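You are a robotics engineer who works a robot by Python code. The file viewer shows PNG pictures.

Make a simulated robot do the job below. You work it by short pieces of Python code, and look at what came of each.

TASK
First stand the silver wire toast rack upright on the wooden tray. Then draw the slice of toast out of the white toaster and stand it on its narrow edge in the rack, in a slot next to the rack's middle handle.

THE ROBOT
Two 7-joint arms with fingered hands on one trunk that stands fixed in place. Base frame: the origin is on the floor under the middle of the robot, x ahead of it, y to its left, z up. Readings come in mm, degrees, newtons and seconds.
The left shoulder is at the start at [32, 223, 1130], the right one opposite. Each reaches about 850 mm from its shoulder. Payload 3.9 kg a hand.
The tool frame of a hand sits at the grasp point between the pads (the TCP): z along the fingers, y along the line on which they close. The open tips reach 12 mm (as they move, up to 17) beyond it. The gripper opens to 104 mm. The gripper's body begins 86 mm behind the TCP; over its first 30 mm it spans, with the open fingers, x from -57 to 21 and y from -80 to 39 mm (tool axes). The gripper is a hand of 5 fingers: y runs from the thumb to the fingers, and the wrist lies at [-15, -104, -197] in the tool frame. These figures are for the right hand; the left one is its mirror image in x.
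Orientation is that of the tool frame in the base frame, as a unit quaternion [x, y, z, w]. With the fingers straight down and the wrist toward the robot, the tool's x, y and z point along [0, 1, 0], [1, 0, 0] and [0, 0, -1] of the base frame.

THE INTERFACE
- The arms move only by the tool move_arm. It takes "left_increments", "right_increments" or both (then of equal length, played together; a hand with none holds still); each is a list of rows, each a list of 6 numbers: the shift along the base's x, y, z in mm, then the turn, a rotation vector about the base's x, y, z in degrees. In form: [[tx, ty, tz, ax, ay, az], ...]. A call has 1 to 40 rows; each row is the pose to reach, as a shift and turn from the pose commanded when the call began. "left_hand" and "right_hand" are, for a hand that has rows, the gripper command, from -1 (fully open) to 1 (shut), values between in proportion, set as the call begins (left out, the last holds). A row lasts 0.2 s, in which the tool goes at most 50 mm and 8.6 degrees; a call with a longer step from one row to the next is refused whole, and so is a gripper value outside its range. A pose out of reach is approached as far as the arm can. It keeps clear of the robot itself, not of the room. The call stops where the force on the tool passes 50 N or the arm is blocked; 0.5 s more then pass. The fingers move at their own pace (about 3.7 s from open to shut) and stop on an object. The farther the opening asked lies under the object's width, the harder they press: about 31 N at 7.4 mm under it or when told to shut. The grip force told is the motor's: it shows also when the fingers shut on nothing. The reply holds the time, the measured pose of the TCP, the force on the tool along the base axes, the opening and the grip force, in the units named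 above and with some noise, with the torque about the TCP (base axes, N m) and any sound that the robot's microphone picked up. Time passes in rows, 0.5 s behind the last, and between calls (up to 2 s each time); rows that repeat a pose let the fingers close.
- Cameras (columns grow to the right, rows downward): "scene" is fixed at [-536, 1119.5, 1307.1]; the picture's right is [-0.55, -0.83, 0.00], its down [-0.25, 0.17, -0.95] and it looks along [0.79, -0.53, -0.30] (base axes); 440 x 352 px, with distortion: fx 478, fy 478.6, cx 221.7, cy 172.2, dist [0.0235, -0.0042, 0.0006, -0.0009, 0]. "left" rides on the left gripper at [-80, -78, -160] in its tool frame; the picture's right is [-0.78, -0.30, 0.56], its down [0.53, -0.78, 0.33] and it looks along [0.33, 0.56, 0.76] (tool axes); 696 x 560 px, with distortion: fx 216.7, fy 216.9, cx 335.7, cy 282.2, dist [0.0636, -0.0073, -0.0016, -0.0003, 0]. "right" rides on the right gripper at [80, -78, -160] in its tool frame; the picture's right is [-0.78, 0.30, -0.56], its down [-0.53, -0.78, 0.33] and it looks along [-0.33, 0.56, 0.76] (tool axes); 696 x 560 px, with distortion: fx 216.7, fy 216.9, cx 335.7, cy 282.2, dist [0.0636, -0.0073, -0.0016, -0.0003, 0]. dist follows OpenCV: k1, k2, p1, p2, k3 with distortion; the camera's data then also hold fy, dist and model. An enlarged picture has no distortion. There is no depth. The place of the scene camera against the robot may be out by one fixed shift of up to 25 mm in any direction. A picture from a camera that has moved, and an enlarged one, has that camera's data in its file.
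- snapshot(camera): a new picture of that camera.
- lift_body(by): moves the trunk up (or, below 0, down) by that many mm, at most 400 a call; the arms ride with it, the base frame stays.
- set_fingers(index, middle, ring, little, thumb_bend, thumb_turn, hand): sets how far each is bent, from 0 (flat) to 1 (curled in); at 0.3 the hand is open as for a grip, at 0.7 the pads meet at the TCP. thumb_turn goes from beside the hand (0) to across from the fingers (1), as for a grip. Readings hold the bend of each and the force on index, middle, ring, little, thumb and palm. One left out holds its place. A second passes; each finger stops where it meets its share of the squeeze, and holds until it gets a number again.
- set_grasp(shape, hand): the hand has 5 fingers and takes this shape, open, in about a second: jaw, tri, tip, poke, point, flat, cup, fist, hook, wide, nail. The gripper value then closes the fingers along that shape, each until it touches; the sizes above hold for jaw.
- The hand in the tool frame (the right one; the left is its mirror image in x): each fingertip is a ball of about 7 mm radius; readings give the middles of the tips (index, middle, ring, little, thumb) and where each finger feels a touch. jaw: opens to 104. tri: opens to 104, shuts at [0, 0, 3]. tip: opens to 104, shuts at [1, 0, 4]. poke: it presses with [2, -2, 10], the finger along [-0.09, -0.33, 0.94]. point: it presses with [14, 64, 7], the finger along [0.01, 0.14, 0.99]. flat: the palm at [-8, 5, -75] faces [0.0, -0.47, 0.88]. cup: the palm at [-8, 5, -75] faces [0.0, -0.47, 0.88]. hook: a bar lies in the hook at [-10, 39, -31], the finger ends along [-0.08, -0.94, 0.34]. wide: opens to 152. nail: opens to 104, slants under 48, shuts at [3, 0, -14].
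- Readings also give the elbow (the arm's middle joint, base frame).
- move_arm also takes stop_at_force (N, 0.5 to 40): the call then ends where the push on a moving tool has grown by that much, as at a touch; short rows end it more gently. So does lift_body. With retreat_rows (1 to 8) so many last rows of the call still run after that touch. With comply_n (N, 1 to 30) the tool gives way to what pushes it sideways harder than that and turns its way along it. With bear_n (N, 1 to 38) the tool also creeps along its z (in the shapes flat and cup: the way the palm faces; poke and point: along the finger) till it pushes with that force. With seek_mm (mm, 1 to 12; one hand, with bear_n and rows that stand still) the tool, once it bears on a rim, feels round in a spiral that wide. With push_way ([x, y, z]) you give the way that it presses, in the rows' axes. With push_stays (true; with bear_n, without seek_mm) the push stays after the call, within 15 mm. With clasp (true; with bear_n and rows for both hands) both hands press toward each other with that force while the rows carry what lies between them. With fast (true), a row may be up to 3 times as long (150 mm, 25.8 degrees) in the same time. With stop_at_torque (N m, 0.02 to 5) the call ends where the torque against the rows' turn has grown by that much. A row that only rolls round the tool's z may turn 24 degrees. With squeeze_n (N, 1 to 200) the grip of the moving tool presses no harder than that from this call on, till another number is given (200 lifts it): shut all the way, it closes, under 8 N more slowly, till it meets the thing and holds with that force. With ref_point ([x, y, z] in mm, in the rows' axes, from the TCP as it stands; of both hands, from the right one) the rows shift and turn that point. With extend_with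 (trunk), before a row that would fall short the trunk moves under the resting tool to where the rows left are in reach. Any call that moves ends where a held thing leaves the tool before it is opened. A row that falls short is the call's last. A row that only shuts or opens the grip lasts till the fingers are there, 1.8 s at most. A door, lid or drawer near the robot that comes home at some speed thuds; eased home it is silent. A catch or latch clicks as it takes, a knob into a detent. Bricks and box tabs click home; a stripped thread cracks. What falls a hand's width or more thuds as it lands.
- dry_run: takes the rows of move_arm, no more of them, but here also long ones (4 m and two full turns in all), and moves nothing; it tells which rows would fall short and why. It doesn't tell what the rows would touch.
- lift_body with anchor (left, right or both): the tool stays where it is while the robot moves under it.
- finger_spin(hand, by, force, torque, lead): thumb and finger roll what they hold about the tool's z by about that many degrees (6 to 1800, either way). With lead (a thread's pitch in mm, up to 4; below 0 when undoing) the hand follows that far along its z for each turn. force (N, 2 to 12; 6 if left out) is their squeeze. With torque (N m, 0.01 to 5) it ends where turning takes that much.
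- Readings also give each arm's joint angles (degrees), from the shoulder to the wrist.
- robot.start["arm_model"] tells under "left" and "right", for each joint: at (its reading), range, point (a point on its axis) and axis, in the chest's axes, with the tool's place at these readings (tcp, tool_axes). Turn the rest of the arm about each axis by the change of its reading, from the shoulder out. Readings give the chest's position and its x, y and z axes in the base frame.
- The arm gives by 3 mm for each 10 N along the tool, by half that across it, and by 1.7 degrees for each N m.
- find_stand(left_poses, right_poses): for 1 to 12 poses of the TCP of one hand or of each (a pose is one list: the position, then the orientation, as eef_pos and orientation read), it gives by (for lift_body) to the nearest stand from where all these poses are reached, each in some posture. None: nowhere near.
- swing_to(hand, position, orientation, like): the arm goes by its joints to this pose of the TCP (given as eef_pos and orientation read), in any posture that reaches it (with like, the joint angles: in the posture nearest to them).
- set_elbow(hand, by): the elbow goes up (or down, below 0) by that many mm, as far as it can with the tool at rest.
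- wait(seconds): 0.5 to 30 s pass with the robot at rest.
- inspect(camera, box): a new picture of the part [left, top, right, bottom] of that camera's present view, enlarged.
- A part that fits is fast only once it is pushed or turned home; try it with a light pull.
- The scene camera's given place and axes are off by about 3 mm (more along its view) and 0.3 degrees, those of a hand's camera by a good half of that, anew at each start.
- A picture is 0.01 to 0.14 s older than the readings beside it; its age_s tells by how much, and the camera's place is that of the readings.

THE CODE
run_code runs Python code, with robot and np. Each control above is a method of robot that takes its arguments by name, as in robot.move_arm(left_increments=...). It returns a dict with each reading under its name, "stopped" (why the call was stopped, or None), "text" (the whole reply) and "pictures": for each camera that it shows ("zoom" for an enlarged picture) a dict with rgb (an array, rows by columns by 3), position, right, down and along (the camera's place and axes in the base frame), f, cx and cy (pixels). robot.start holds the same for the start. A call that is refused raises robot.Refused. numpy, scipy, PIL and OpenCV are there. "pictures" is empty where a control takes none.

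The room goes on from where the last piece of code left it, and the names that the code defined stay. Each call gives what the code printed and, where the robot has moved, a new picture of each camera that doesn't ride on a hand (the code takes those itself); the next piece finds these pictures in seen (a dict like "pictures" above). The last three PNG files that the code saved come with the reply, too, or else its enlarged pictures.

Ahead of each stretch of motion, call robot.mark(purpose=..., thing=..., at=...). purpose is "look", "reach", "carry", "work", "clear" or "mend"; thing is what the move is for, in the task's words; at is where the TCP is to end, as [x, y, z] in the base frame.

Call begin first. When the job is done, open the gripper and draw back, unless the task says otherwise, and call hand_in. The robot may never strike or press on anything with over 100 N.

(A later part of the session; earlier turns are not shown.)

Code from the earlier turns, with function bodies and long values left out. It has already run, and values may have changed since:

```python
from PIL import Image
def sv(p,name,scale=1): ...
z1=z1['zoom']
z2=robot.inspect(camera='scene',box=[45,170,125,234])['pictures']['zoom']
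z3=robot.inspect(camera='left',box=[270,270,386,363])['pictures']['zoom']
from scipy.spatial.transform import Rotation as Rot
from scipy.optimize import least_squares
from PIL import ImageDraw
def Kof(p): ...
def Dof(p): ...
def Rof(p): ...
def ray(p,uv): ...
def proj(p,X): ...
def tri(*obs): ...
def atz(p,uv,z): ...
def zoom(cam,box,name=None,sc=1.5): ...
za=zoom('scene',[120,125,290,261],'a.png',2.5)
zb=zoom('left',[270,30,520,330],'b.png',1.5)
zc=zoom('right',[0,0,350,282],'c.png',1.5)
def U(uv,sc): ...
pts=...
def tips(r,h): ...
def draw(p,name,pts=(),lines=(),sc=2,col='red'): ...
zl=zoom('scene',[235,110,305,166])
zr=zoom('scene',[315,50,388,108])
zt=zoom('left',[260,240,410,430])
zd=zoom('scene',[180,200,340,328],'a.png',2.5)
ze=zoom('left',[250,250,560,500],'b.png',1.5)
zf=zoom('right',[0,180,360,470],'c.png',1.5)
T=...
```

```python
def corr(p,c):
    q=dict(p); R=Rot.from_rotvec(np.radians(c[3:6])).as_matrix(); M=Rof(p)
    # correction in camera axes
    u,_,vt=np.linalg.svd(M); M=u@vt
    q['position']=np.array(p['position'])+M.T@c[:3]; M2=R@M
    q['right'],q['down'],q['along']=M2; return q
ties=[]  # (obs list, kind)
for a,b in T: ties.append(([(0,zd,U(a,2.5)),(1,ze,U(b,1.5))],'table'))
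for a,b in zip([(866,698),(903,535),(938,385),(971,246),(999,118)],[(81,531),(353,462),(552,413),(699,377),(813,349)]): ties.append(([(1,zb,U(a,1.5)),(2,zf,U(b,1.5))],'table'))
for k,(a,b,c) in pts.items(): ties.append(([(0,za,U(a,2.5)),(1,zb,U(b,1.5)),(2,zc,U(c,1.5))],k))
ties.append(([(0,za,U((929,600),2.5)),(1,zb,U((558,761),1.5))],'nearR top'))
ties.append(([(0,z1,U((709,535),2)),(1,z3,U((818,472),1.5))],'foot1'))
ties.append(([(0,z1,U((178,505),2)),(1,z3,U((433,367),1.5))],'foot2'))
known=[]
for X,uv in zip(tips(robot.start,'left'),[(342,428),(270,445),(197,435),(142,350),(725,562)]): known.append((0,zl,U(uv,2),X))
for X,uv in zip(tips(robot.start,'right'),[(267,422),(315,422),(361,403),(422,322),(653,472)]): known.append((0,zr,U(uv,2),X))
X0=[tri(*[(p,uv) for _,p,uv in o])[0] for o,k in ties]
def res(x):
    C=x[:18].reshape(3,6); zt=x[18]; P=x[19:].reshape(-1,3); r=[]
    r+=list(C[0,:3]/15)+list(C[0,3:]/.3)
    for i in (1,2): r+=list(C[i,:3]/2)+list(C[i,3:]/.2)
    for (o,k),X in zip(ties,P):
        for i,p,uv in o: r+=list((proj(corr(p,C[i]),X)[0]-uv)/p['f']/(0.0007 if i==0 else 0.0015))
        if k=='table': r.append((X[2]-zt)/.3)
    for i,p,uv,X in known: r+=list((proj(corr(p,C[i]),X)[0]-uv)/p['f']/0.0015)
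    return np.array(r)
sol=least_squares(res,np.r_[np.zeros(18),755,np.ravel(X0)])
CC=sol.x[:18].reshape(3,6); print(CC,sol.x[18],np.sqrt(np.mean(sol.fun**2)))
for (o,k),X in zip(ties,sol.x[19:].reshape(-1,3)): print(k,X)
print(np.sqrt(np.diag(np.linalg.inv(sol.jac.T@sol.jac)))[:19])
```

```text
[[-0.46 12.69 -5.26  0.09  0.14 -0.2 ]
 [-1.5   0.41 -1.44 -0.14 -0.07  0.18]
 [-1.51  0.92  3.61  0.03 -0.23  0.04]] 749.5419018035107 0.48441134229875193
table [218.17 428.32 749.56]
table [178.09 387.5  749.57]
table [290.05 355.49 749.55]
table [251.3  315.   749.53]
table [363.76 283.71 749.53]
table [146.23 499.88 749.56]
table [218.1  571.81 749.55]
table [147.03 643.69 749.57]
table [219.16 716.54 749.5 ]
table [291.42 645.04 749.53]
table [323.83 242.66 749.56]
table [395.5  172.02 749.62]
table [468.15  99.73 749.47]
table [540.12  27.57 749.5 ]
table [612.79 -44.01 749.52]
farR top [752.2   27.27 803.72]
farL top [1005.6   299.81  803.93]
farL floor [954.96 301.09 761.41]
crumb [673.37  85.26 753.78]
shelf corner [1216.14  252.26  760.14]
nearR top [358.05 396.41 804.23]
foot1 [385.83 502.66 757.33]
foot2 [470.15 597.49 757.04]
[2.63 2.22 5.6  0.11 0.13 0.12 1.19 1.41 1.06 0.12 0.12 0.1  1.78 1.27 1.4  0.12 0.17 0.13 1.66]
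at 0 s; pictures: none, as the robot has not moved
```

```python
cS=lambda p:corr(p,CC[0]); cL=lambda p:corr(p,CC[1]); cR=lambda p:corr(p,CC[2])
def arch(u,hw,ztop,zbot,rz=None,n=30):
    rz=hw if rz is None else rz
    t=np.linspace(0,np.pi,n); P=[[u,hw,zbot]]+[[u,hw*np.cos(a),ztop-rz+rz*np.sin(a)] for a in t]+[[u,-hw,zbot]]
    return np.array(P)
def rack_local(g):
    pitch,hw,H,rz,hh,HH,zb_,L,ri=g
    d={f'h{i+1}':arch((3-i)*pitch,hw,H,zb_,rz) for i in range(7)}
    d['handle']=arch(0,hh,HH,H-4)
    d['end7']=np.array([[-L,-hw+8,zb_],[-L,hw-8,zb_]]); d['end1']=np.array([[L,-hw+8,zb_],[L,hw-8,zb_]])
    d['back']=np.array([[-L+8,-hw,zb_],[L-8,-hw,zb_]]); d['front']=np.array([[-L+8,hw,zb_],[L-8,hw,zb_]])
    d['rb']=np.array([[-L,-ri,zb_],[L,-ri,zb_]]); d['rf']=np.array([[-L,ri,zb_],[L,ri,zb_]])
    return d
def rack_world(pose,g):
    R=Rot.from_euler('z',pose[3],degrees=True).as_matrix()
    return {k:v@R.T+np.array(pose[:3]) for k,v in rack_local(g).items()}
def cdist(uvs,q):
    a=uvs[:-1];b=uvs[1:];ab=b-a;t=np.clip(((q-a)*ab).sum(1)/((ab*ab).sum(1)+1e-12),0,1);d=q-(a+ab*t[:,None]);n=np.linalg.norm(d,axis=1);i=n.argmin()
    return n[i]*np.sign(ab[i,0]*d[i,1]-ab[i,1]*d[i,0])
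o1={'h1':[(105,560),(180,450),(157,263),(104,420),(122,320)],'h2':[(198,560),(267,450),(244,269)],'h3':[(291,560),(355,450),(334,273)],'h4':[(384,560),(443,450),(425,278)],'h5':[(478,560),(532,450),(516,283)],'h6':[(572,560),(621,450),(607,287)],'h7':[(666,560),(710,450),(698,291),(668,430),(678,340)],
'handle':[(395,250),(422,220),(411,109),(395,170),(396,310)],'back':[(310,491),(490,501),(660,510)],'rb':[(240,531),(520,547),(700,558)],'rf':[(240,590),(520,608),(690,617)],'end7':[(738,575),(725,620)],'end1':[(88,570)]}
o3={'h7':[(725,423),(660,475),(620,570),(604,660),(625,740)],'h6':[(650,403),(580,460),(540,560),(526,640),(545,710)],'h5':[(580,384),(510,430),(465,545)],'h4':[(515,366),(450,400),(410,480)],'h3':[(450,350),(390,380),(355,435)],'h2':[(390,333),(330,360),(300,400)],'h1':[(330,318),(275,340),(248,372)],'handle':[(310,402),(335,393),(400,412)],'end7':[(835,540),(800,660)],'rb':[(560,476),(820,553)],'rf':[(480,575),(785,682)],'back':[(790,451)]}
def rres(pose,g,obs):
    W=rack_world(pose,g); r=[]
    for p,o,sc in obs:
        for k,L in o.items():
            uv=proj(p,W[k]); dep=np.linalg.norm(W[k].mean(0)-p['position'])
            for q in L: r.append(cdist(uv,np.array(U(q,sc)))/p['f']*dep)
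    return np.array(r)
obs=[(cS(z1),o1,2),(cL(z3),o3,1.5)]
s2=least_squares(lambda x:rres([x[0],x[1],753,x[2]],x[3:],obs),[405,570,48,21,32,70,32,11,112,8,72,12],loss='soft_l1')
print(s2.x,np.sqrt(np.mean(s2.fun**2)))
rack0=[s2.x[0],s2.x[1],753,s2.x[2]]; G=s2.x[3:]
draw(cS(z1),'a.png',lines=rack_world(rack0,G).values()); draw(cL(z3),'b.png',lines=rack_world(rack0,G).values(),sc=1.5)
zg=zoom('scene',[10,175,180,311],'c.png',2.5)
```

```text
[402.04 571.76  48.52  21.09  36.41  75.43  27.23  16.75 119.15   7.38  73.41  15.15] 0.351655844353545
at 0 s; pictures: a.png, b.png, c.png
```

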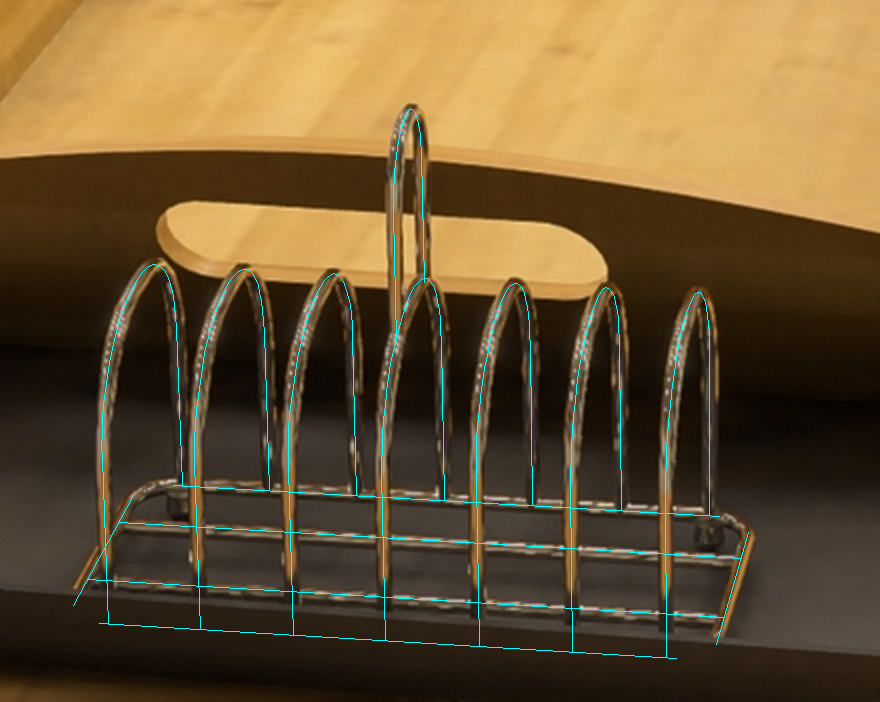

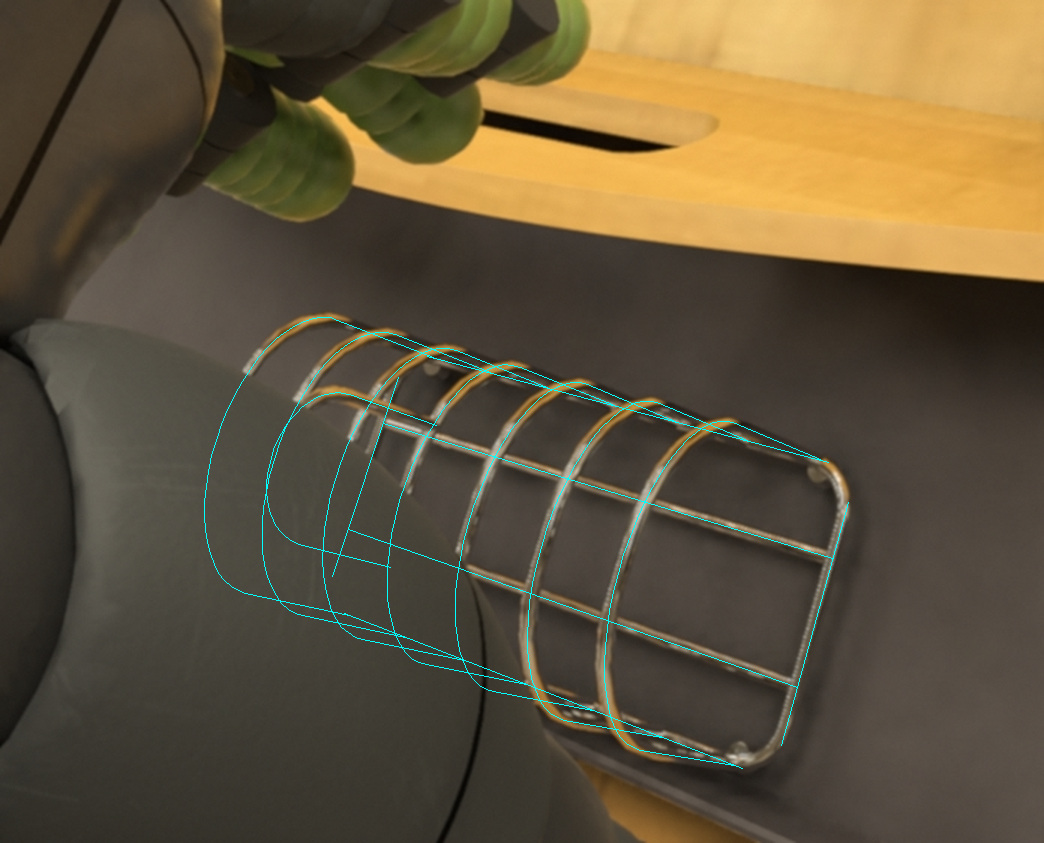

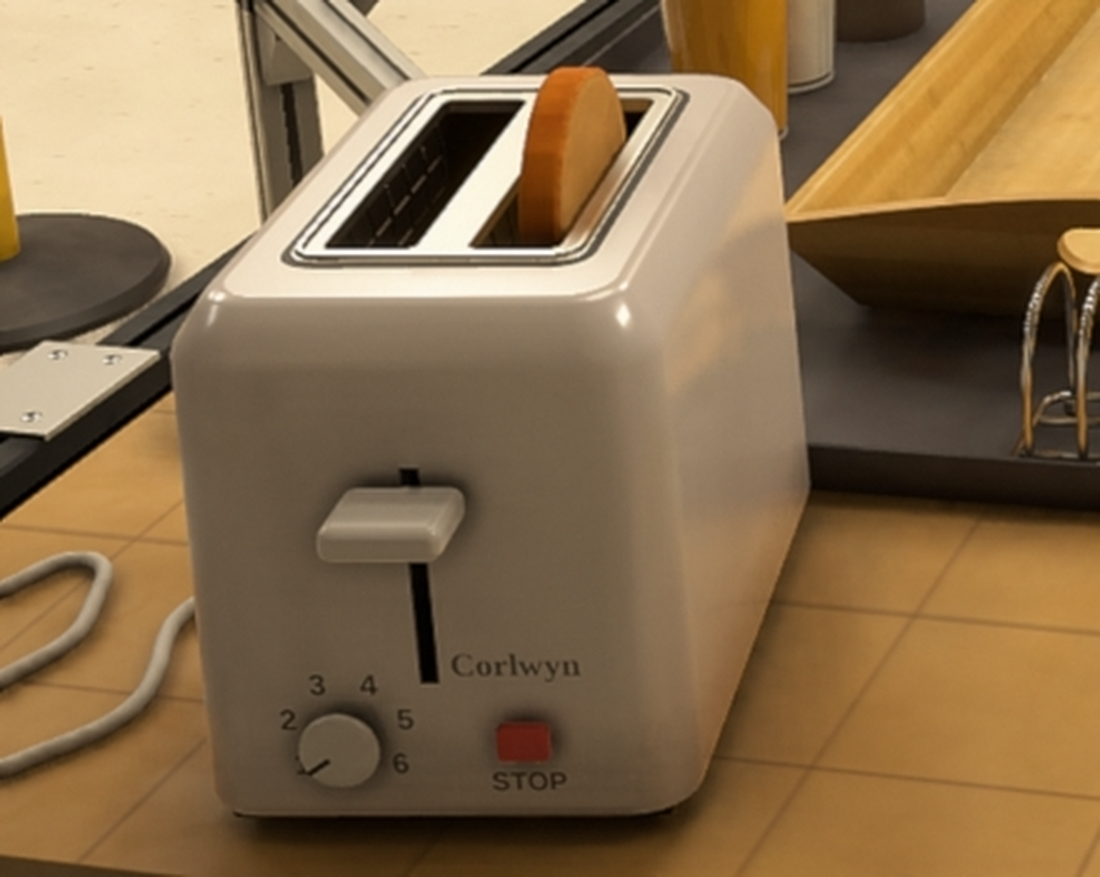

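```python
g=cS(zg)
A=atz(g,U((250,815),2.5),755);B=atz(g,U((650,813),2.5),755);C=atz(g,U((715,757),2.5),755);D=atz(g,U((805,505),2.5),755)
print(A,B,C,D,np.degrees(np.arctan2(*(A-B)[1::-1])),np.degrees(np.arctan2(*(D-C)[1::-1])))
q=cS(z2)
for z in (920,930,940,950):
    P=[atz(q,U(uv,2),z) for uv in [(412,476),(570,476),(729,222),(166,477),(325,476),(513,223),(372,223)]]
    print(z,np.array(P)[:,:2].tolist().__class__ and np.array(P)[:,:2].ravel(),np.linalg.norm(P[0]-P[1]),np.linalg.norm(P[2]-P[1]),np.degrees(np.arctan2(*(P[2]-P[1])[1::-1])),np.degrees(np.arctan2(*(P[3]-P[1])[1::-1])))
# lever slot lies in the middle plane
n=np.cross(A-B,[0,0,1]);n/=np.linalg.norm(n)
def atplane(p,uv,X,n):
    o,d=ray(p,uv); return o+d*((X-o)@n)/(d@n)
Lv=atplane(g,U((430,683),2.5),A,n); print(Lv,atplane(g,U((408,468),2.5),A,n))
w=(A-B)/np.linalg.norm(A-B)
print(atplane(q,U((368.5,476),2),Lv,w))
```

```text
[357.01 950.19 755.  ] [287.78 845.43 755.  ] [307.06 815.91 755.  ] [454.47 719.51 755.  ] 56.54283341226037 -33.18106449063228
920 [373.87 859.83 357.23 835.32 474.57 758.6  399.3  898.15 383.03 873.33 499.86 796.84 516.77 821.67] 29.619032378801723 140.19397834168635 -33.179850616342975 56.19668284940086
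930 [349.52 866.86 333.33 843.01 447.55 768.32 374.28 904.17 358.44 880.   472.16 805.55 488.63 829.72] 28.832505494136324 136.4711581082725 -33.179850616342975 56.19668284940099
940 [325.17 873.9  309.42 850.69 420.52 778.05 349.25 910.19 333.85 886.68 444.47 814.26 460.48 837.77] 28.04597860947077 132.748337874859 -33.179850616343 56.19668284940088
950 [300.82 880.93 285.51 858.38 393.5  787.77 324.22 916.21 309.25 893.36 416.77 822.96 432.34 845.82] 27.259451724805498 129.02551764144533 -33.179850616343025 56.19668284940099
[323.4  899.34 801.52] [323.19 899.01 875.  ]
[368.95 869.24 923.88]
at 0 s; pictures: none, as the robot has not moved
```

```python
from scipy.interpolate import PchipInterpolator, BSpline
def Rtool(yaw,tilt=0):
    a=np.radians(yaw); M=np.array([[-np.sin(a),np.cos(a),0],[np.cos(a),np.sin(a),0],[0,0,-1]]).T
    return Rot.from_matrix(M)*Rot.from_euler('y',tilt,degrees=True)
last=robot.start
cmdP=np.array(last['left_eef_pos']); cmdR=Rot.from_quat(last['left_orientation'])
def rows_to(ctrl,R1=None,step=30,astep=6,n=None):
    P=np.array([cmdP]+[np.array(c,float) for c in ctrl]); k=min(2,len(P)-1)
    t=np.r_[[0]*k,np.linspace(0,1,len(P)-k+1),[1]*k]; C=BSpline(t,P,k)(np.linspace(0,1,400))
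    s=np.r_[0,np.cumsum(np.linalg.norm(np.diff(C,axis=0),axis=1))]+np.arange(400)*1e-9
    rv=np.zeros(3) if R1 is None else (R1*cmdR.inv()).as_rotvec(degrees=True)
    if n is None: n=int(max(2,np.ceil(1.5*max(s[-1]/step,np.linalg.norm(rv)/astep))))
    u=np.arange(1,n+1)/n; u=3*u**2-2*u**3
    return [list(map(float,np.r_[[np.interp(x*s[-1],s,C[:,i]) for i in range(3)]-cmdP,rv*x])) for x in u]
def show(r):
    for k in r:
        if k.startswith('left') or k in('t','stopped') or 'sound' in k: print(k,r[k])
def go(rows,**kw):
    global last,cmdP,cmdR
    last=robot.move_arm(left_increments=rows,**kw)
    if last['stopped']: cmdP=np.array(last['left_eef_pos']); cmdR=Rot.from_quat(last['left_orientation'])
    else: cmdP=cmdP+np.array(rows[-1][:3]); cmdR=Rot.from_rotvec(rows[-1][3:],degrees=True)*cmdR
    show(last); return last
def rel(P,R): return list(map(float,np.r_[np.array(P)-cmdP,(R*cmdR.inv()).as_rotvec(degrees=True)]))
seq=[([402,572,920],48.5),([402,572,870],48.5),([402,572,990],48.5),([600,415,990],57),([600,415,878],57),([600,415,1000],57),([410,808,1030],57),([410,808,940],57),([410,808,1070],57),([600,415,1000],57),([600,415,860],57)]
print(robot.dry_run(left_increments=[rel(p,Rtool(y)) for p,y in seq])['text'])
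nn=np.array([np.cos(np.radians(56.8)),np.sin(np.radians(56.8)),0]); dd=np.array([nn[1],-nn[0],0])
E=atz(q,U((570,476),2),925)
for off in (2,5,8):
    print(off,[(round((X-E)@dd),round(X[2])) for X in [atplane(q,U(uv,2),E+nn*off,nn) for uv in [(570,440),(573,340),(590,250),(615,190),(637,170),(665,200),(682,280)]]])
print('tray end top',tri((cS(za),U((470,517),2.5)),(cL(zb),U((300,733),1.5))))
```

```text
every row is in reach
left fingertips at the last pose, as now bent (base frame): [[636.0, 459.0, 858.0], [622.0, 469.0, 857.0], [609.0, 479.0, 861.0], [595.0, 485.0, 880.0], [567.0, 364.0, 859.0]]
2 [(9, 928), (18, 945), (35, 957), (57, 961), (74, 959), (94, 946), (103, 925)]
5 [(20, 924), (29, 941), (46, 953), (68, 957), (86, 955), (106, 941), (115, 921)]
8 [(31, 919), (40, 937), (57, 948), (80, 953), (98, 951), (118, 937), (127, 916)]
tray end top (array([464.69, 544.65, 834.93]), [4.7, 4.7])
at 0 s; pictures: scene
```

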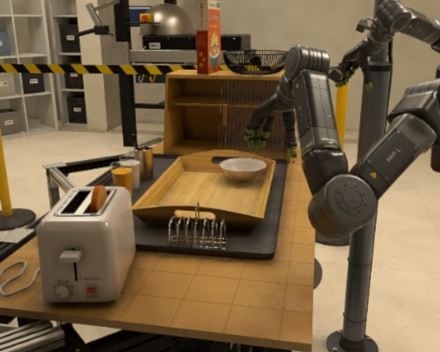

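```python
robot.mark(purpose='reach',thing='silver wire toast rack',at=[403.5,570.5,870])
last=robot.set_grasp(shape='tri',hand='left'); print(last['left_fingertips'])
go(rows_to([[403.5,570.5,990],[403.5,570.5,900]],Rtool(48.5),step=40,astep=7),left_hand=0.25)
l1=robot.snapshot(camera='left')['pictures']['left']; draw(cL(l1),'a.png',tips(last,'left'),rack_world(rack0,G).values(),sc=1.5)
y1=zoom('left',[240,260,440,420]); draw(cL(y1),'b.png',tips(last,'left'),rack_world(rack0,G).values(),sc=1.5)
y2=zoom('scene',[140,155,260,251]); draw(cS(y2),'c.png',tips(last,'left'),sc=2.3)
```

```text
[[-8.9, 58.5, 3.3], [9.5, 58.3, 4.0], [25.2, -7.9, -49.7], [35.6, -9.0, -55.7], [0.4, -58.8, 1.8]]
stopped None
t 3.6
left_eef_pos [403.7, 570.8, 900.6]
left_orientation [0.355, 0.935, 0.0, -0.003]
left_force [-0.6, -0.8, 0.1]
left_torque [-0.02, 0.01, 0.01]
left_opening 36.8
left_gripper_force 0.0
left_shape tri
left_bend [0.55, 0.55, 0.95, 0.96, 0.56, 1.0]
left_finger forces [0.0, 0.0, 0.0, 0.0, 0.1, 0.0]
left_fingertips [[-7.9, 26.2, 4.0], [9.0, 25.9, 3.7], [23.9, -7.3, -54.9], [37.4, -8.2, -62.3], [-0.2, -28.0, 2.5]]
left_joint angles [-15.5, 76.6, 24.8, 108.0, 46.9, -79.8, 61.1]
left_elbow [24.9, 542.9, 1061.2]
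left joints allow a turn about the tool's z of [90.0, -150.0]
at 4 s; pictures: scene, a.png, b.png, c.png
```

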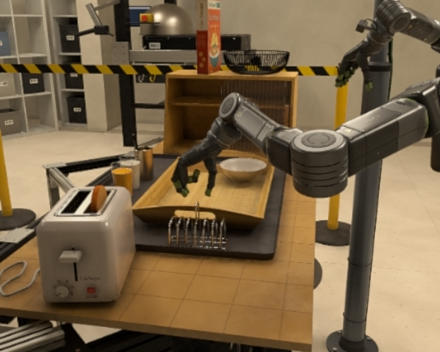

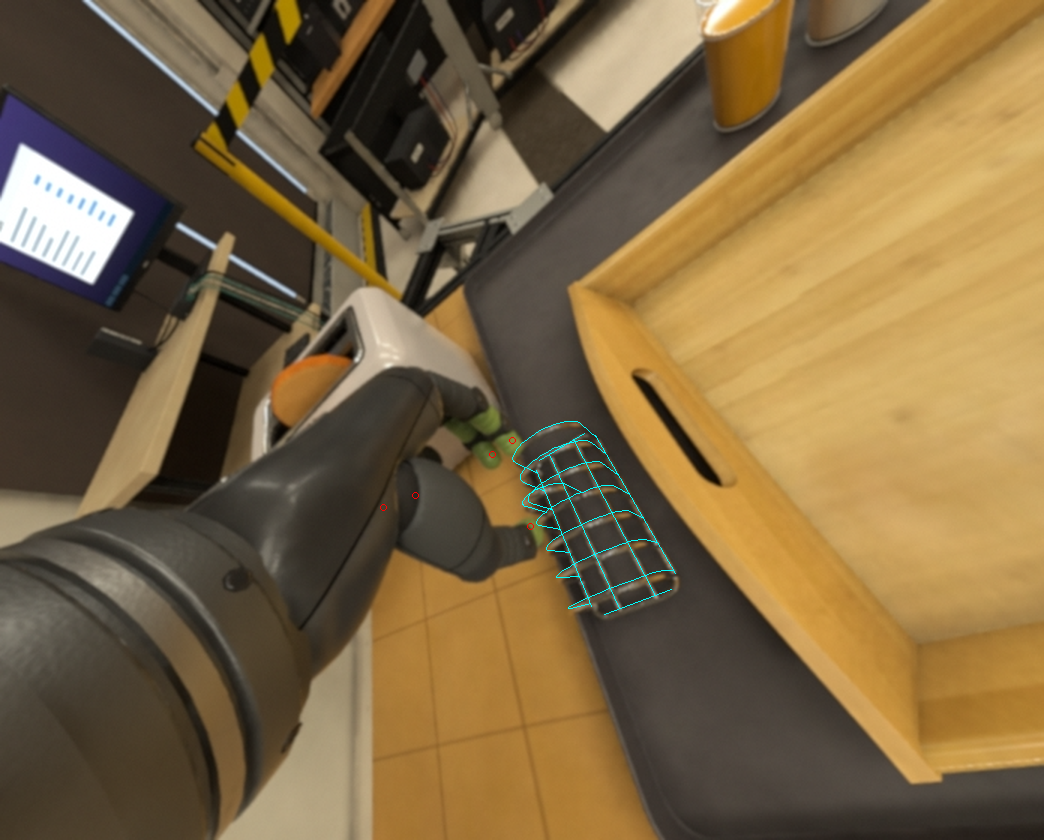

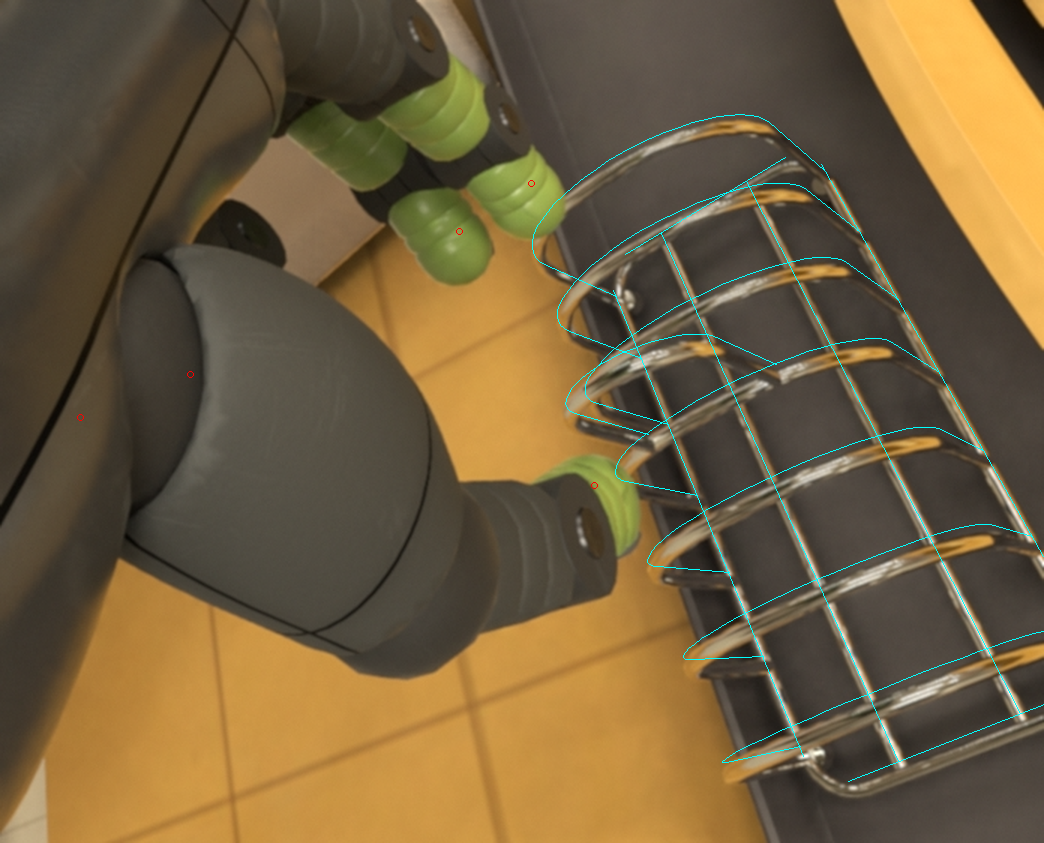

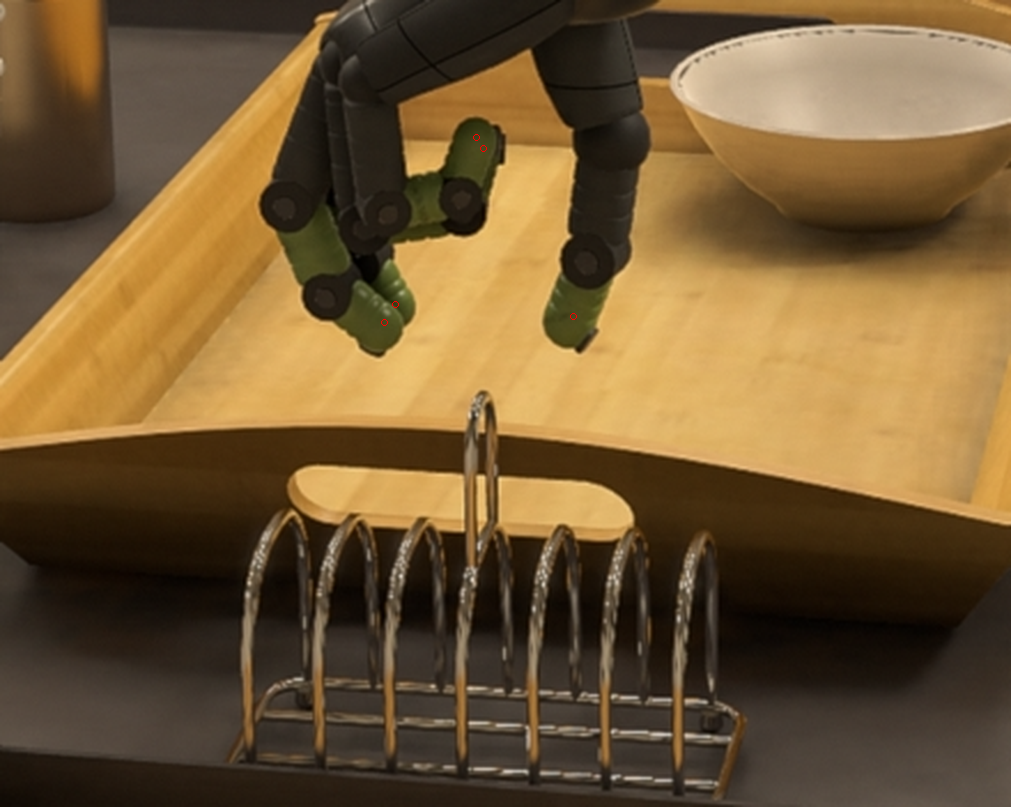

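```python
for i in range(4):
    r_=robot.snapshot(camera='left'); p=r_['pictures']['left']; print(p['position'],p['along'],p['right'],r_.get('left_eef_pos'),r_.get('left_orientation'))
print(l1['position'],l1['along'],y1['along'])
sv(y1,'a.png',1.5)
y3=zoom('left',[150,190,280,320],'b.png',1.5)
y4=zoom('left',[325,270,465,420],'c.png',1.5)
```

```text
[ 411.5  458.5 1059.8] [ 0.11  0.64 -0.76] [ 0.38 -0.73 -0.56] None None
[ 411.5  458.5 1059.8] [ 0.11  0.64 -0.76] [ 0.38 -0.73 -0.56] None None
[ 411.5  458.5 1059.8] [ 0.11  0.64 -0.76] [ 0.38 -0.73 -0.56] None None
[ 411.5  458.5 1059.8] [ 0.11  0.64 -0.76] [ 0.38 -0.73 -0.56] None None
[ 411.5  458.5 1059.8] [ 0.11  0.64 -0.76] [ 0.11  0.64 -0.76]
at 4 s; pictures: a.png, b.png, c.png
```

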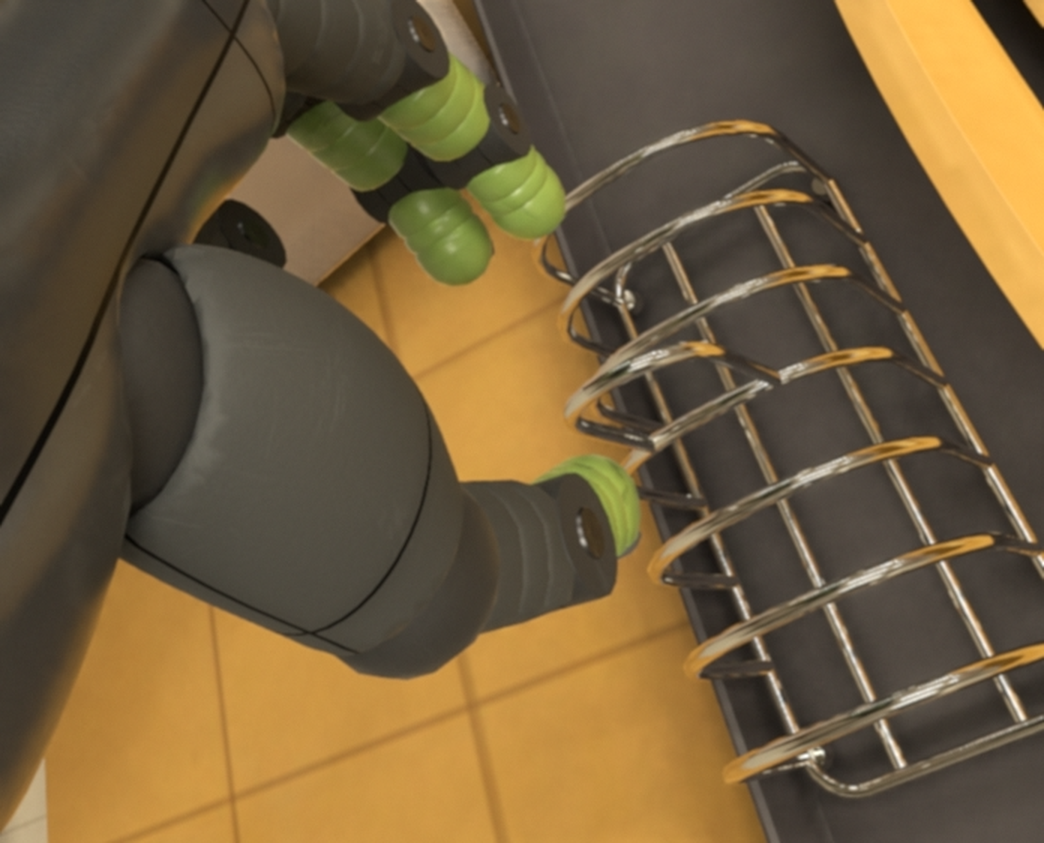

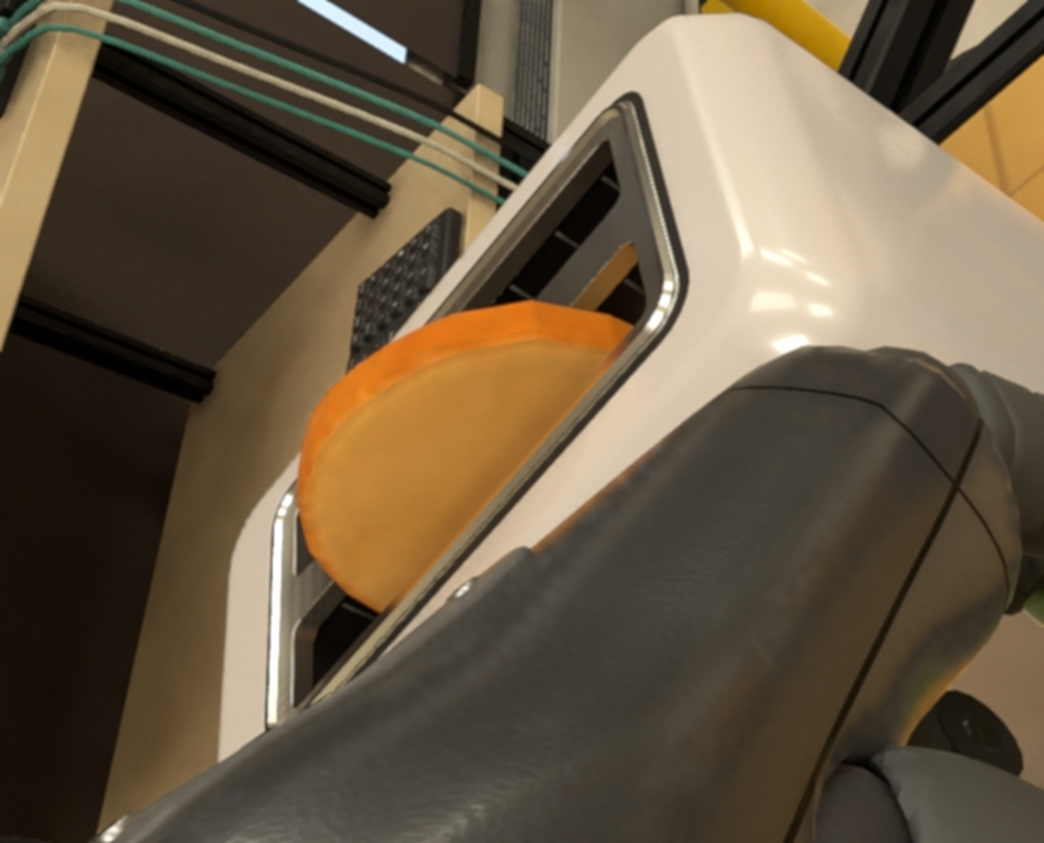

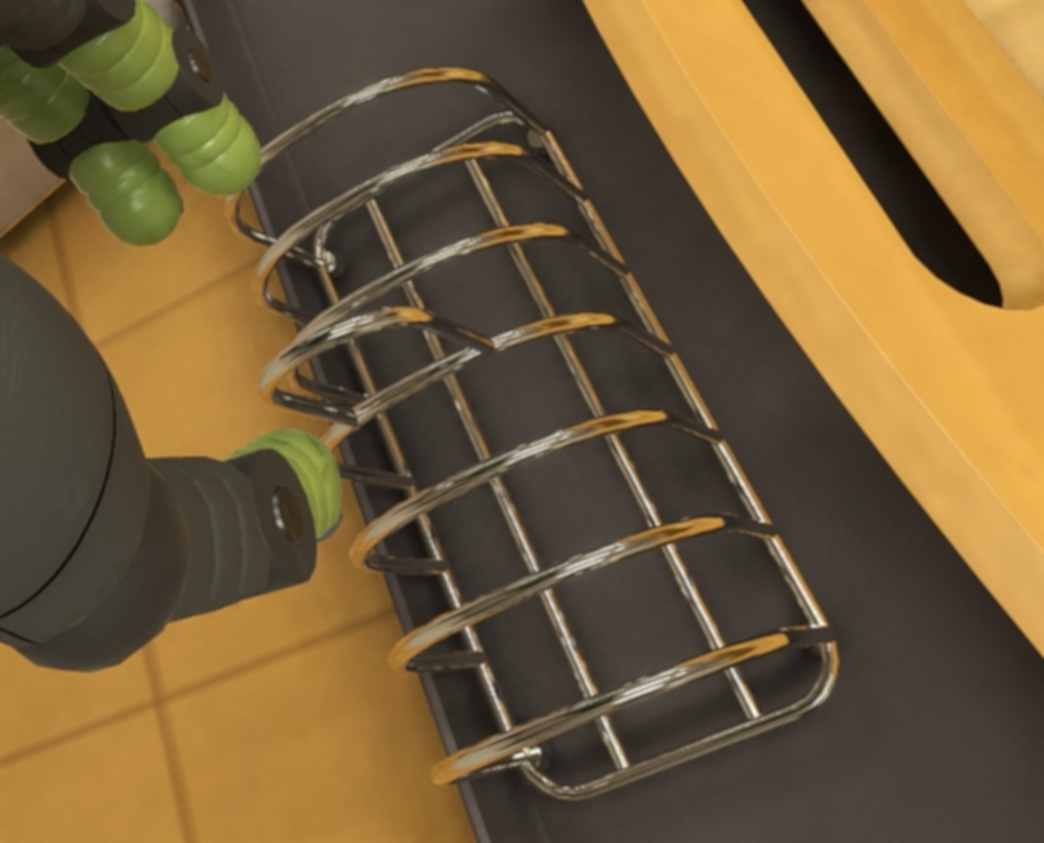

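```python
o4={'h1':[(290,136),(360,99),(440,75),(500,96),(232,210),(260,237)],'h2':[(320,215),(400,173),(490,149),(560,180),(262,280)],'h3':[(390,281),(460,248),(535,231),(600,255)],'h4':[(410,385),(520,332),(585,320),(645,341),(380,477)],'h5':[(440,493),(540,445),(640,418),(700,430),(360,550),(410,567)],'h6':[(490,602),(600,556),(700,525),(400,655),(450,661)],'h7':[(540,729),(660,683),(765,643),(445,773)],'handle':[(270,383),(300,352),(350,326),(410,315),(460,333),(320,407)],'end7':[(680,753),(780,718)],'end1':[(470,131)],'rb':[(490,205),(575,365),(700,620)],'rf':[(390,245),(515,520),(610,738)],'back':[(700,405),(790,565)],'front':[(495,700),(330,290)]}
ties2=ties+[([(0,z2,U((513,223),2)),(3,y3,U((632,240),1.5))],'slot far L'),([(0,z2,U((412,476),2)),(3,y3,U((300,622),1.5))],'slot near L'),([(0,z2,U((372,223),2)),(3,y3,U((608,137),1.5))],'slot2 far L'),
([(0,za,U((78,541),2.5)),(3,l1,U((569,289),1.5))],'nearL top')]
for o,k in ties2:
    if k=='nearR top' and len(o)==2: o.append((3,l1,U((940,782),1.5)))
known2=known+[(0,y2,U(uv,2.3),tips(last,'left')[i]) for i,uv in ((0,(391,303)),(1,(378,327)),(4,(571,321)))]
X0=[tri(*[(p,uv) for _,p,uv in o])[0] for o,k in ties2]
def cam(i,p,C):
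    if i==1: return corr(p,C[1]+C[4])
    if i==3: return corr(p,C[1]+C[3])
    return corr(p,C[i])
def res2(x):
    C=x[:30].reshape(5,6); zt=x[30]; rp=x[31:43]; P=x[43:].reshape(-1,3); r=[]
    r+=list(C[0,:3]/15)+list(C[0,3:]/.3)
    for i in (1,2): r+=list(C[i,:3]/2)+list(C[i,3:]/.2)
    for i in (3,4): r+=list(C[i,:3]/.5)+list(C[i,3:]/.1)
    for (o,k),X in zip(ties2,P):
        for i,p,uv in o: r+=list((proj(cam(i,p,C),X)[0]-uv)/p['f']/(0.0007 if i==0 else 0.002))
        if k=='table': r.append((X[2]-zt)/.3)
    for i,p,uv,X in known2: r+=list((proj(cam(i,p,C),X)[0]-uv)/p['f']/0.0015)
    r+=list(rres([rp[0],rp[1],753,rp[2]],rp[3:],[(cam(0,z1,C),o1,2),(cam(1,z3,C),o3,1.5),(cam(3,y4,C),o4,1.5)])/.6)
    return np.array(r)
sol2=least_squares(res2,np.r_[CC.ravel(),np.zeros(12),750,s2.x,np.ravel(X0)],loss='soft_l1',max_nfev=15)
C2=sol2.x[:30].reshape(5,6); print(C2,sol2.x[30],sol2.x[31:43],np.sqrt(np.mean(sol2.fun**2)))
for (o,k),X in zip(ties2,sol2.x[43:].reshape(-1,3)):
    if k!='table': print(k,X)
```

```text
[[-0.81 12.38 -2.43 -0.16  0.01  0.17]
 [-0.74  0.9  -2.7  -0.38  0.18 -0.04]
 [-1.28  0.92  2.56 -0.09  0.08  0.1 ]
 [-0.53 -0.28 -1.22 -0.13  0.01 -0.21]
 [ 0.88  0.56  0.28  0.04  0.03  0.16]] 763.3399899366374 [400.24 568.69  48.16  20.91  35.58  80.36  27.06  16.28 121.53  13.42  72.73  14.83] 5.849661592099641
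farR top [737.74  34.72 817.51]
farL top [990.11 300.12 814.73]
farL floor [939.83 301.43 773.5 ]
crumb [661.26  91.14 768.79]
shelf corner [1195.69  254.07  772.89]
nearR top [361.08 392.04 814.49]
foot1 [380.56 498.63 772.45]
foot2 [464.12 592.14 770.22]
slot far L [469.43 796.26 931.46]
slot near L [355.51 857.2  934.02]
slot2 far L [490.87 821.14 933.74]
nearL top [599.41 652.93 820.1 ]
at 4 s; pictures: none, as the robot has not moved
```

```python
X0=list(sol.x[19:].reshape(-1,3))+[tri(*[(cam(i,p,np.r_[CC,np.zeros((2,6))]),uv) for i,p,uv in o])[0] for o,k in ties2[len(ties):]]
sol2=least_squares(res2,np.r_[CC.ravel(),np.zeros(12),749.5,s2.x,np.ravel(X0)],max_nfev=8)
C2=sol2.x[:30].reshape(5,6); print(C2,sol2.x[30],sol2.x[31:43],np.sqrt(np.mean(sol2.fun**2)))
for (o,k),X in zip(ties2,sol2.x[43:].reshape(-1,3)):
    if k!='table': print(k,X,tri(*[(cam(i,p,C2),uv) for i,p,uv in o])[1])
```

```text
[[-1.6  14.73  3.67 -0.03  0.03 -0.13]
 [-0.74 -0.5  -0.9  -0.25 -0.06  0.02]
 [-1.31  0.8   3.75  0.06 -0.18  0.06]
 [-0.   -0.14  0.2  -0.14 -0.   -0.14]
 [-0.05  0.11 -0.26  0.08 -0.01  0.14]] 751.2726486067977 [402.06 569.63  48.19  20.92  35.84  76.49  27.27  16.24 119.69   9.16  72.91  14.81] 0.8733969625811498
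farR top [749.55  27.9  805.9 ] [0.1, 0.3, 0.2]
farL top [1000.86  298.68  806.23] [0.6, 0.6, 1.2]
farL floor [950.56 299.95 763.86] [1.2, 0.6, 1.8]
crumb [671.31  85.52 756.13] [0.1, 0.1, 0.1]
shelf corner [1209.87  251.58  763.3 ] [2.4, 0.6, 2.4]
nearR top [362.77 390.58 803.33] [0.6, 3.4, 3.3]
foot1 [385.61 500.77 758.84] [0.8, 0.8]
foot2 [469.42 594.99 758.53] [0.8, 0.8]
slot far L [470.7  800.67 925.68] [3.5, 3.5]
slot near L [355.14 861.93 928.26] [0.9, 0.9]
slot2 far L [492.44 824.86 928.61] [0.4, 0.4]
nearL top [605.04 656.97 810.3 ] [2.1, 2.1]
at 4 s; pictures: none, as the robot has not moved
```

```python
G=sol2.x[34:43]; rack0=[402.06,569.63,753,48.2]
cS=lambda p:corr(p,C2[0]); cL=lambda p:corr(p,C2[1]); cR=lambda p:corr(p,C2[2])
go(rows_to([[402.6,569.7,870.3]],Rtool(48.3),step=15),left_hand=0.6)
go([[0]*6],left_hand=1,squeeze_n=14)
y5=zoom('left',[290,290,470,435],'a.png',1.5)
y6=zoom('scene',[150,175,250,255],'b.png',2.3)
```

```text
stopped None
t 5.6
left_eef_pos [402.8, 568.0, 871.4]
left_orientation [0.355, 0.935, 0.0, -0.003]
left_force [-0.3, -0.4, -0.2]
left_torque [-0.01, -0.01, 0.0]
left_opening 21.2
left_gripper_force 0.0
left_shape tri
left_bend [0.62, 0.62, 0.95, 0.96, 0.62, 1.0]
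left_finger forces [0.0, 0.0, 0.0, 0.0, 0.0, 0.1]
left_fingertips [[-9.0, 17.1, 3.8], [9.0, 17.1, 3.8], [25.1, -7.2, -56.1], [35.9, -8.8, -62.2], [0.5, -19.1, 3.1]]
left_joint angles [-15.8, 75.4, 20.8, 107.9, 44.1, -76.7, 63.2]
left_elbow [26.2, 543.4, 1054.4]
left joints allow a turn about the tool's z of [90.0, -130.0]
stopped None
t 7.0
left_eef_pos [401.7, 567.8, 871.4]
left_orientation [0.355, 0.935, 0.0, -0.003]
left_force [0.3, -0.2, -0.2]
left_mean force [0.29, 0.23, 0.0]
left_torque [0.0, 0.03, 0.01]
left_opening 3.3
left_gripper_force 14.1
left_shape tri
left_bend [0.7, 0.69, 0.96, 0.97, 0.71, 1.0]
left_finger forces [2.6, 2.5, 0.0, 0.0, 5.3, 0.0]
left_fingertips [[-8.7, 8.4, 2.7], [9.2, 7.7, 3.2], [25.0, -6.6, -57.3], [36.9, -7.7, -63.0], [-0.9, -6.2, 1.7]]
left_touch [[-9.1, 3.0, 2.5], [9.7, 3.3, 1.9], None, None, [-0.8, 0.0, -0.4]]
left_joint angles [-15.8, 75.3, 20.8, 107.9, 44.0, -76.7, 63.2]
left_elbow [24.8, 545.7, 1054.4]
left joints allow a turn about the tool's z of [90.0, -130.0]
at 7 s; pictures: scene, a.png, b.png
```

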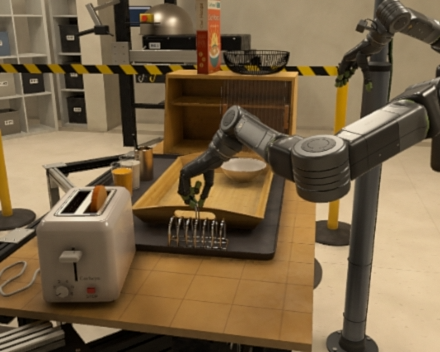

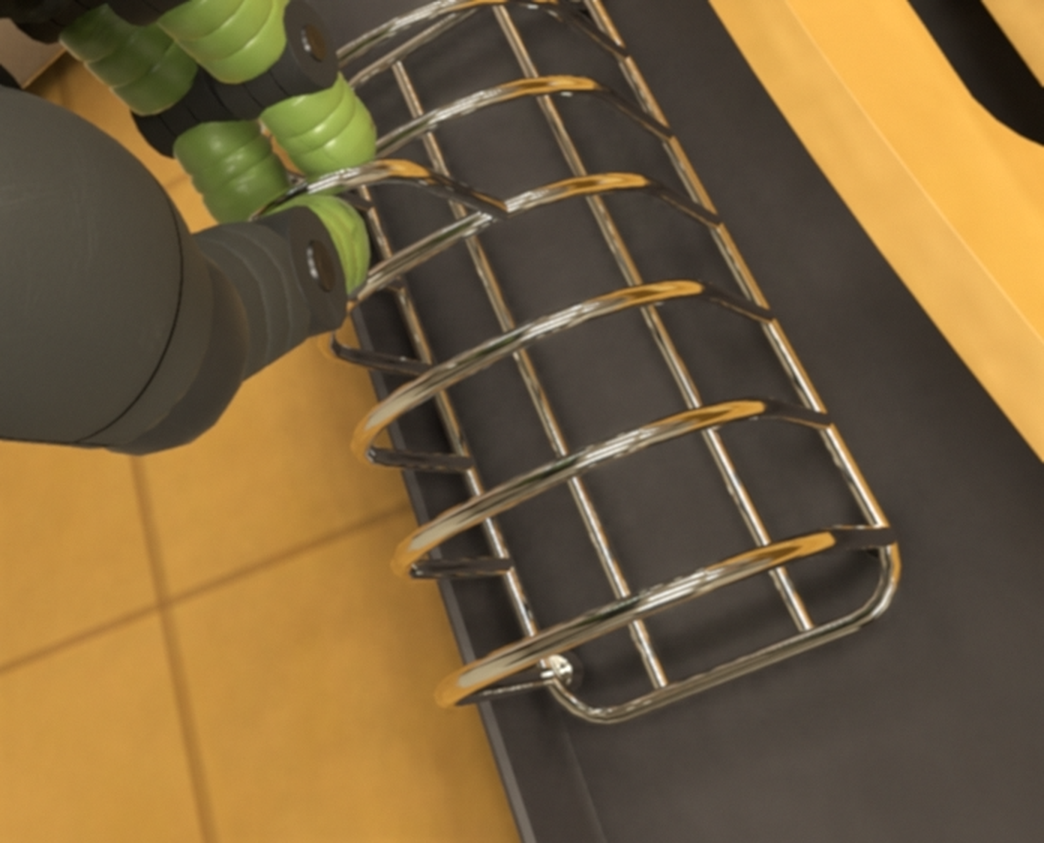

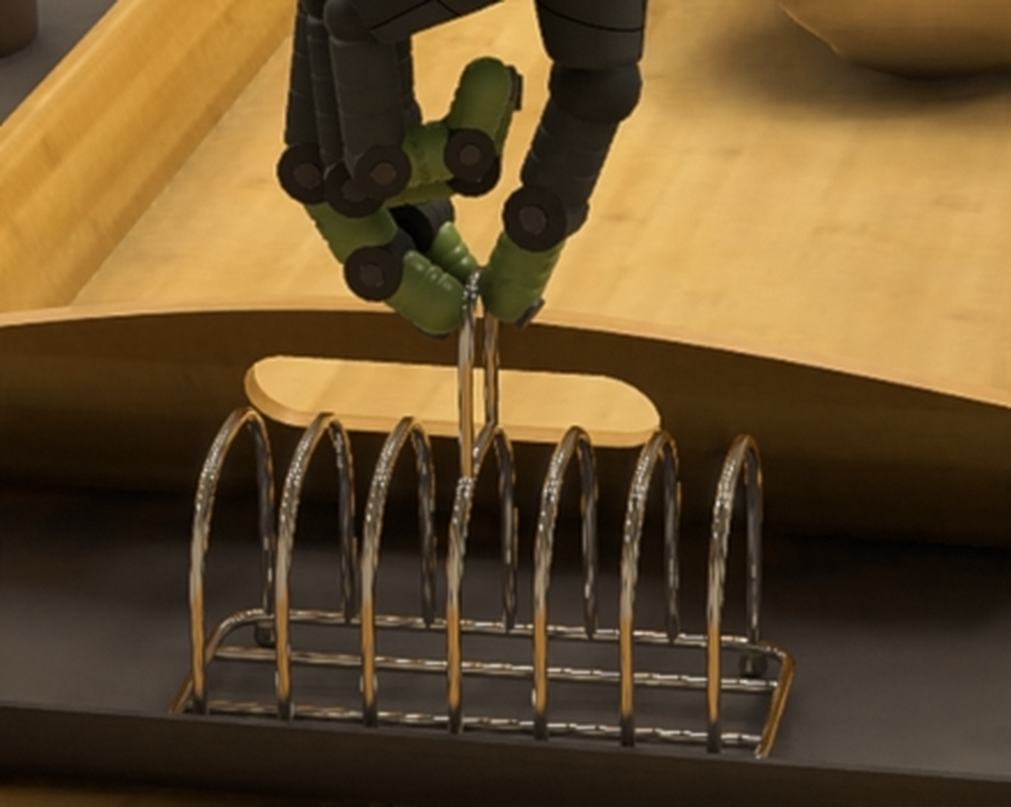

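```python
robot.mark(purpose='carry',thing='silver wire toast rack',at=[600,415,878])
go(rows_to([cmdP+[0,0,35]],step=12))
y5=zoom('left',[290,290,470,435],'a.png',1.5)
y6=zoom('scene',[150,175,250,255],'b.png',2.3)
```

```text
stopped None
t 8.5
left_eef_pos [405.3, 569.1, 906.9]
left_orientation [0.355, 0.935, 0.0, -0.003]
left_force [0.6, -0.1, -1.3]
left_torque [0.0, 0.0, 0.01]
left_opening 1.9
left_gripper_force 13.9
left_shape tri
left_bend [0.71, 0.71, 1.0, 1.0, 0.74, 1.0]
left_finger forces [0.1, 0.0, 0.0, 0.0, 0.0, 0.0]
left_fingertips [[-7.3, 6.2, 3.3], [10.3, 4.6, 2.3], [25.3, -6.8, -62.9], [36.5, -7.4, -68.3], [0.2, -0.8, 0.9]]
left_joint angles [-14.5, 76.6, 25.1, 108.5, 47.2, -81.1, 60.6]
left_elbow [25.1, 542.0, 1060.2]
left joints allow a turn about the tool's z of [90.0, -150.0]
at 8 s; pictures: scene, a.png, b.png
```

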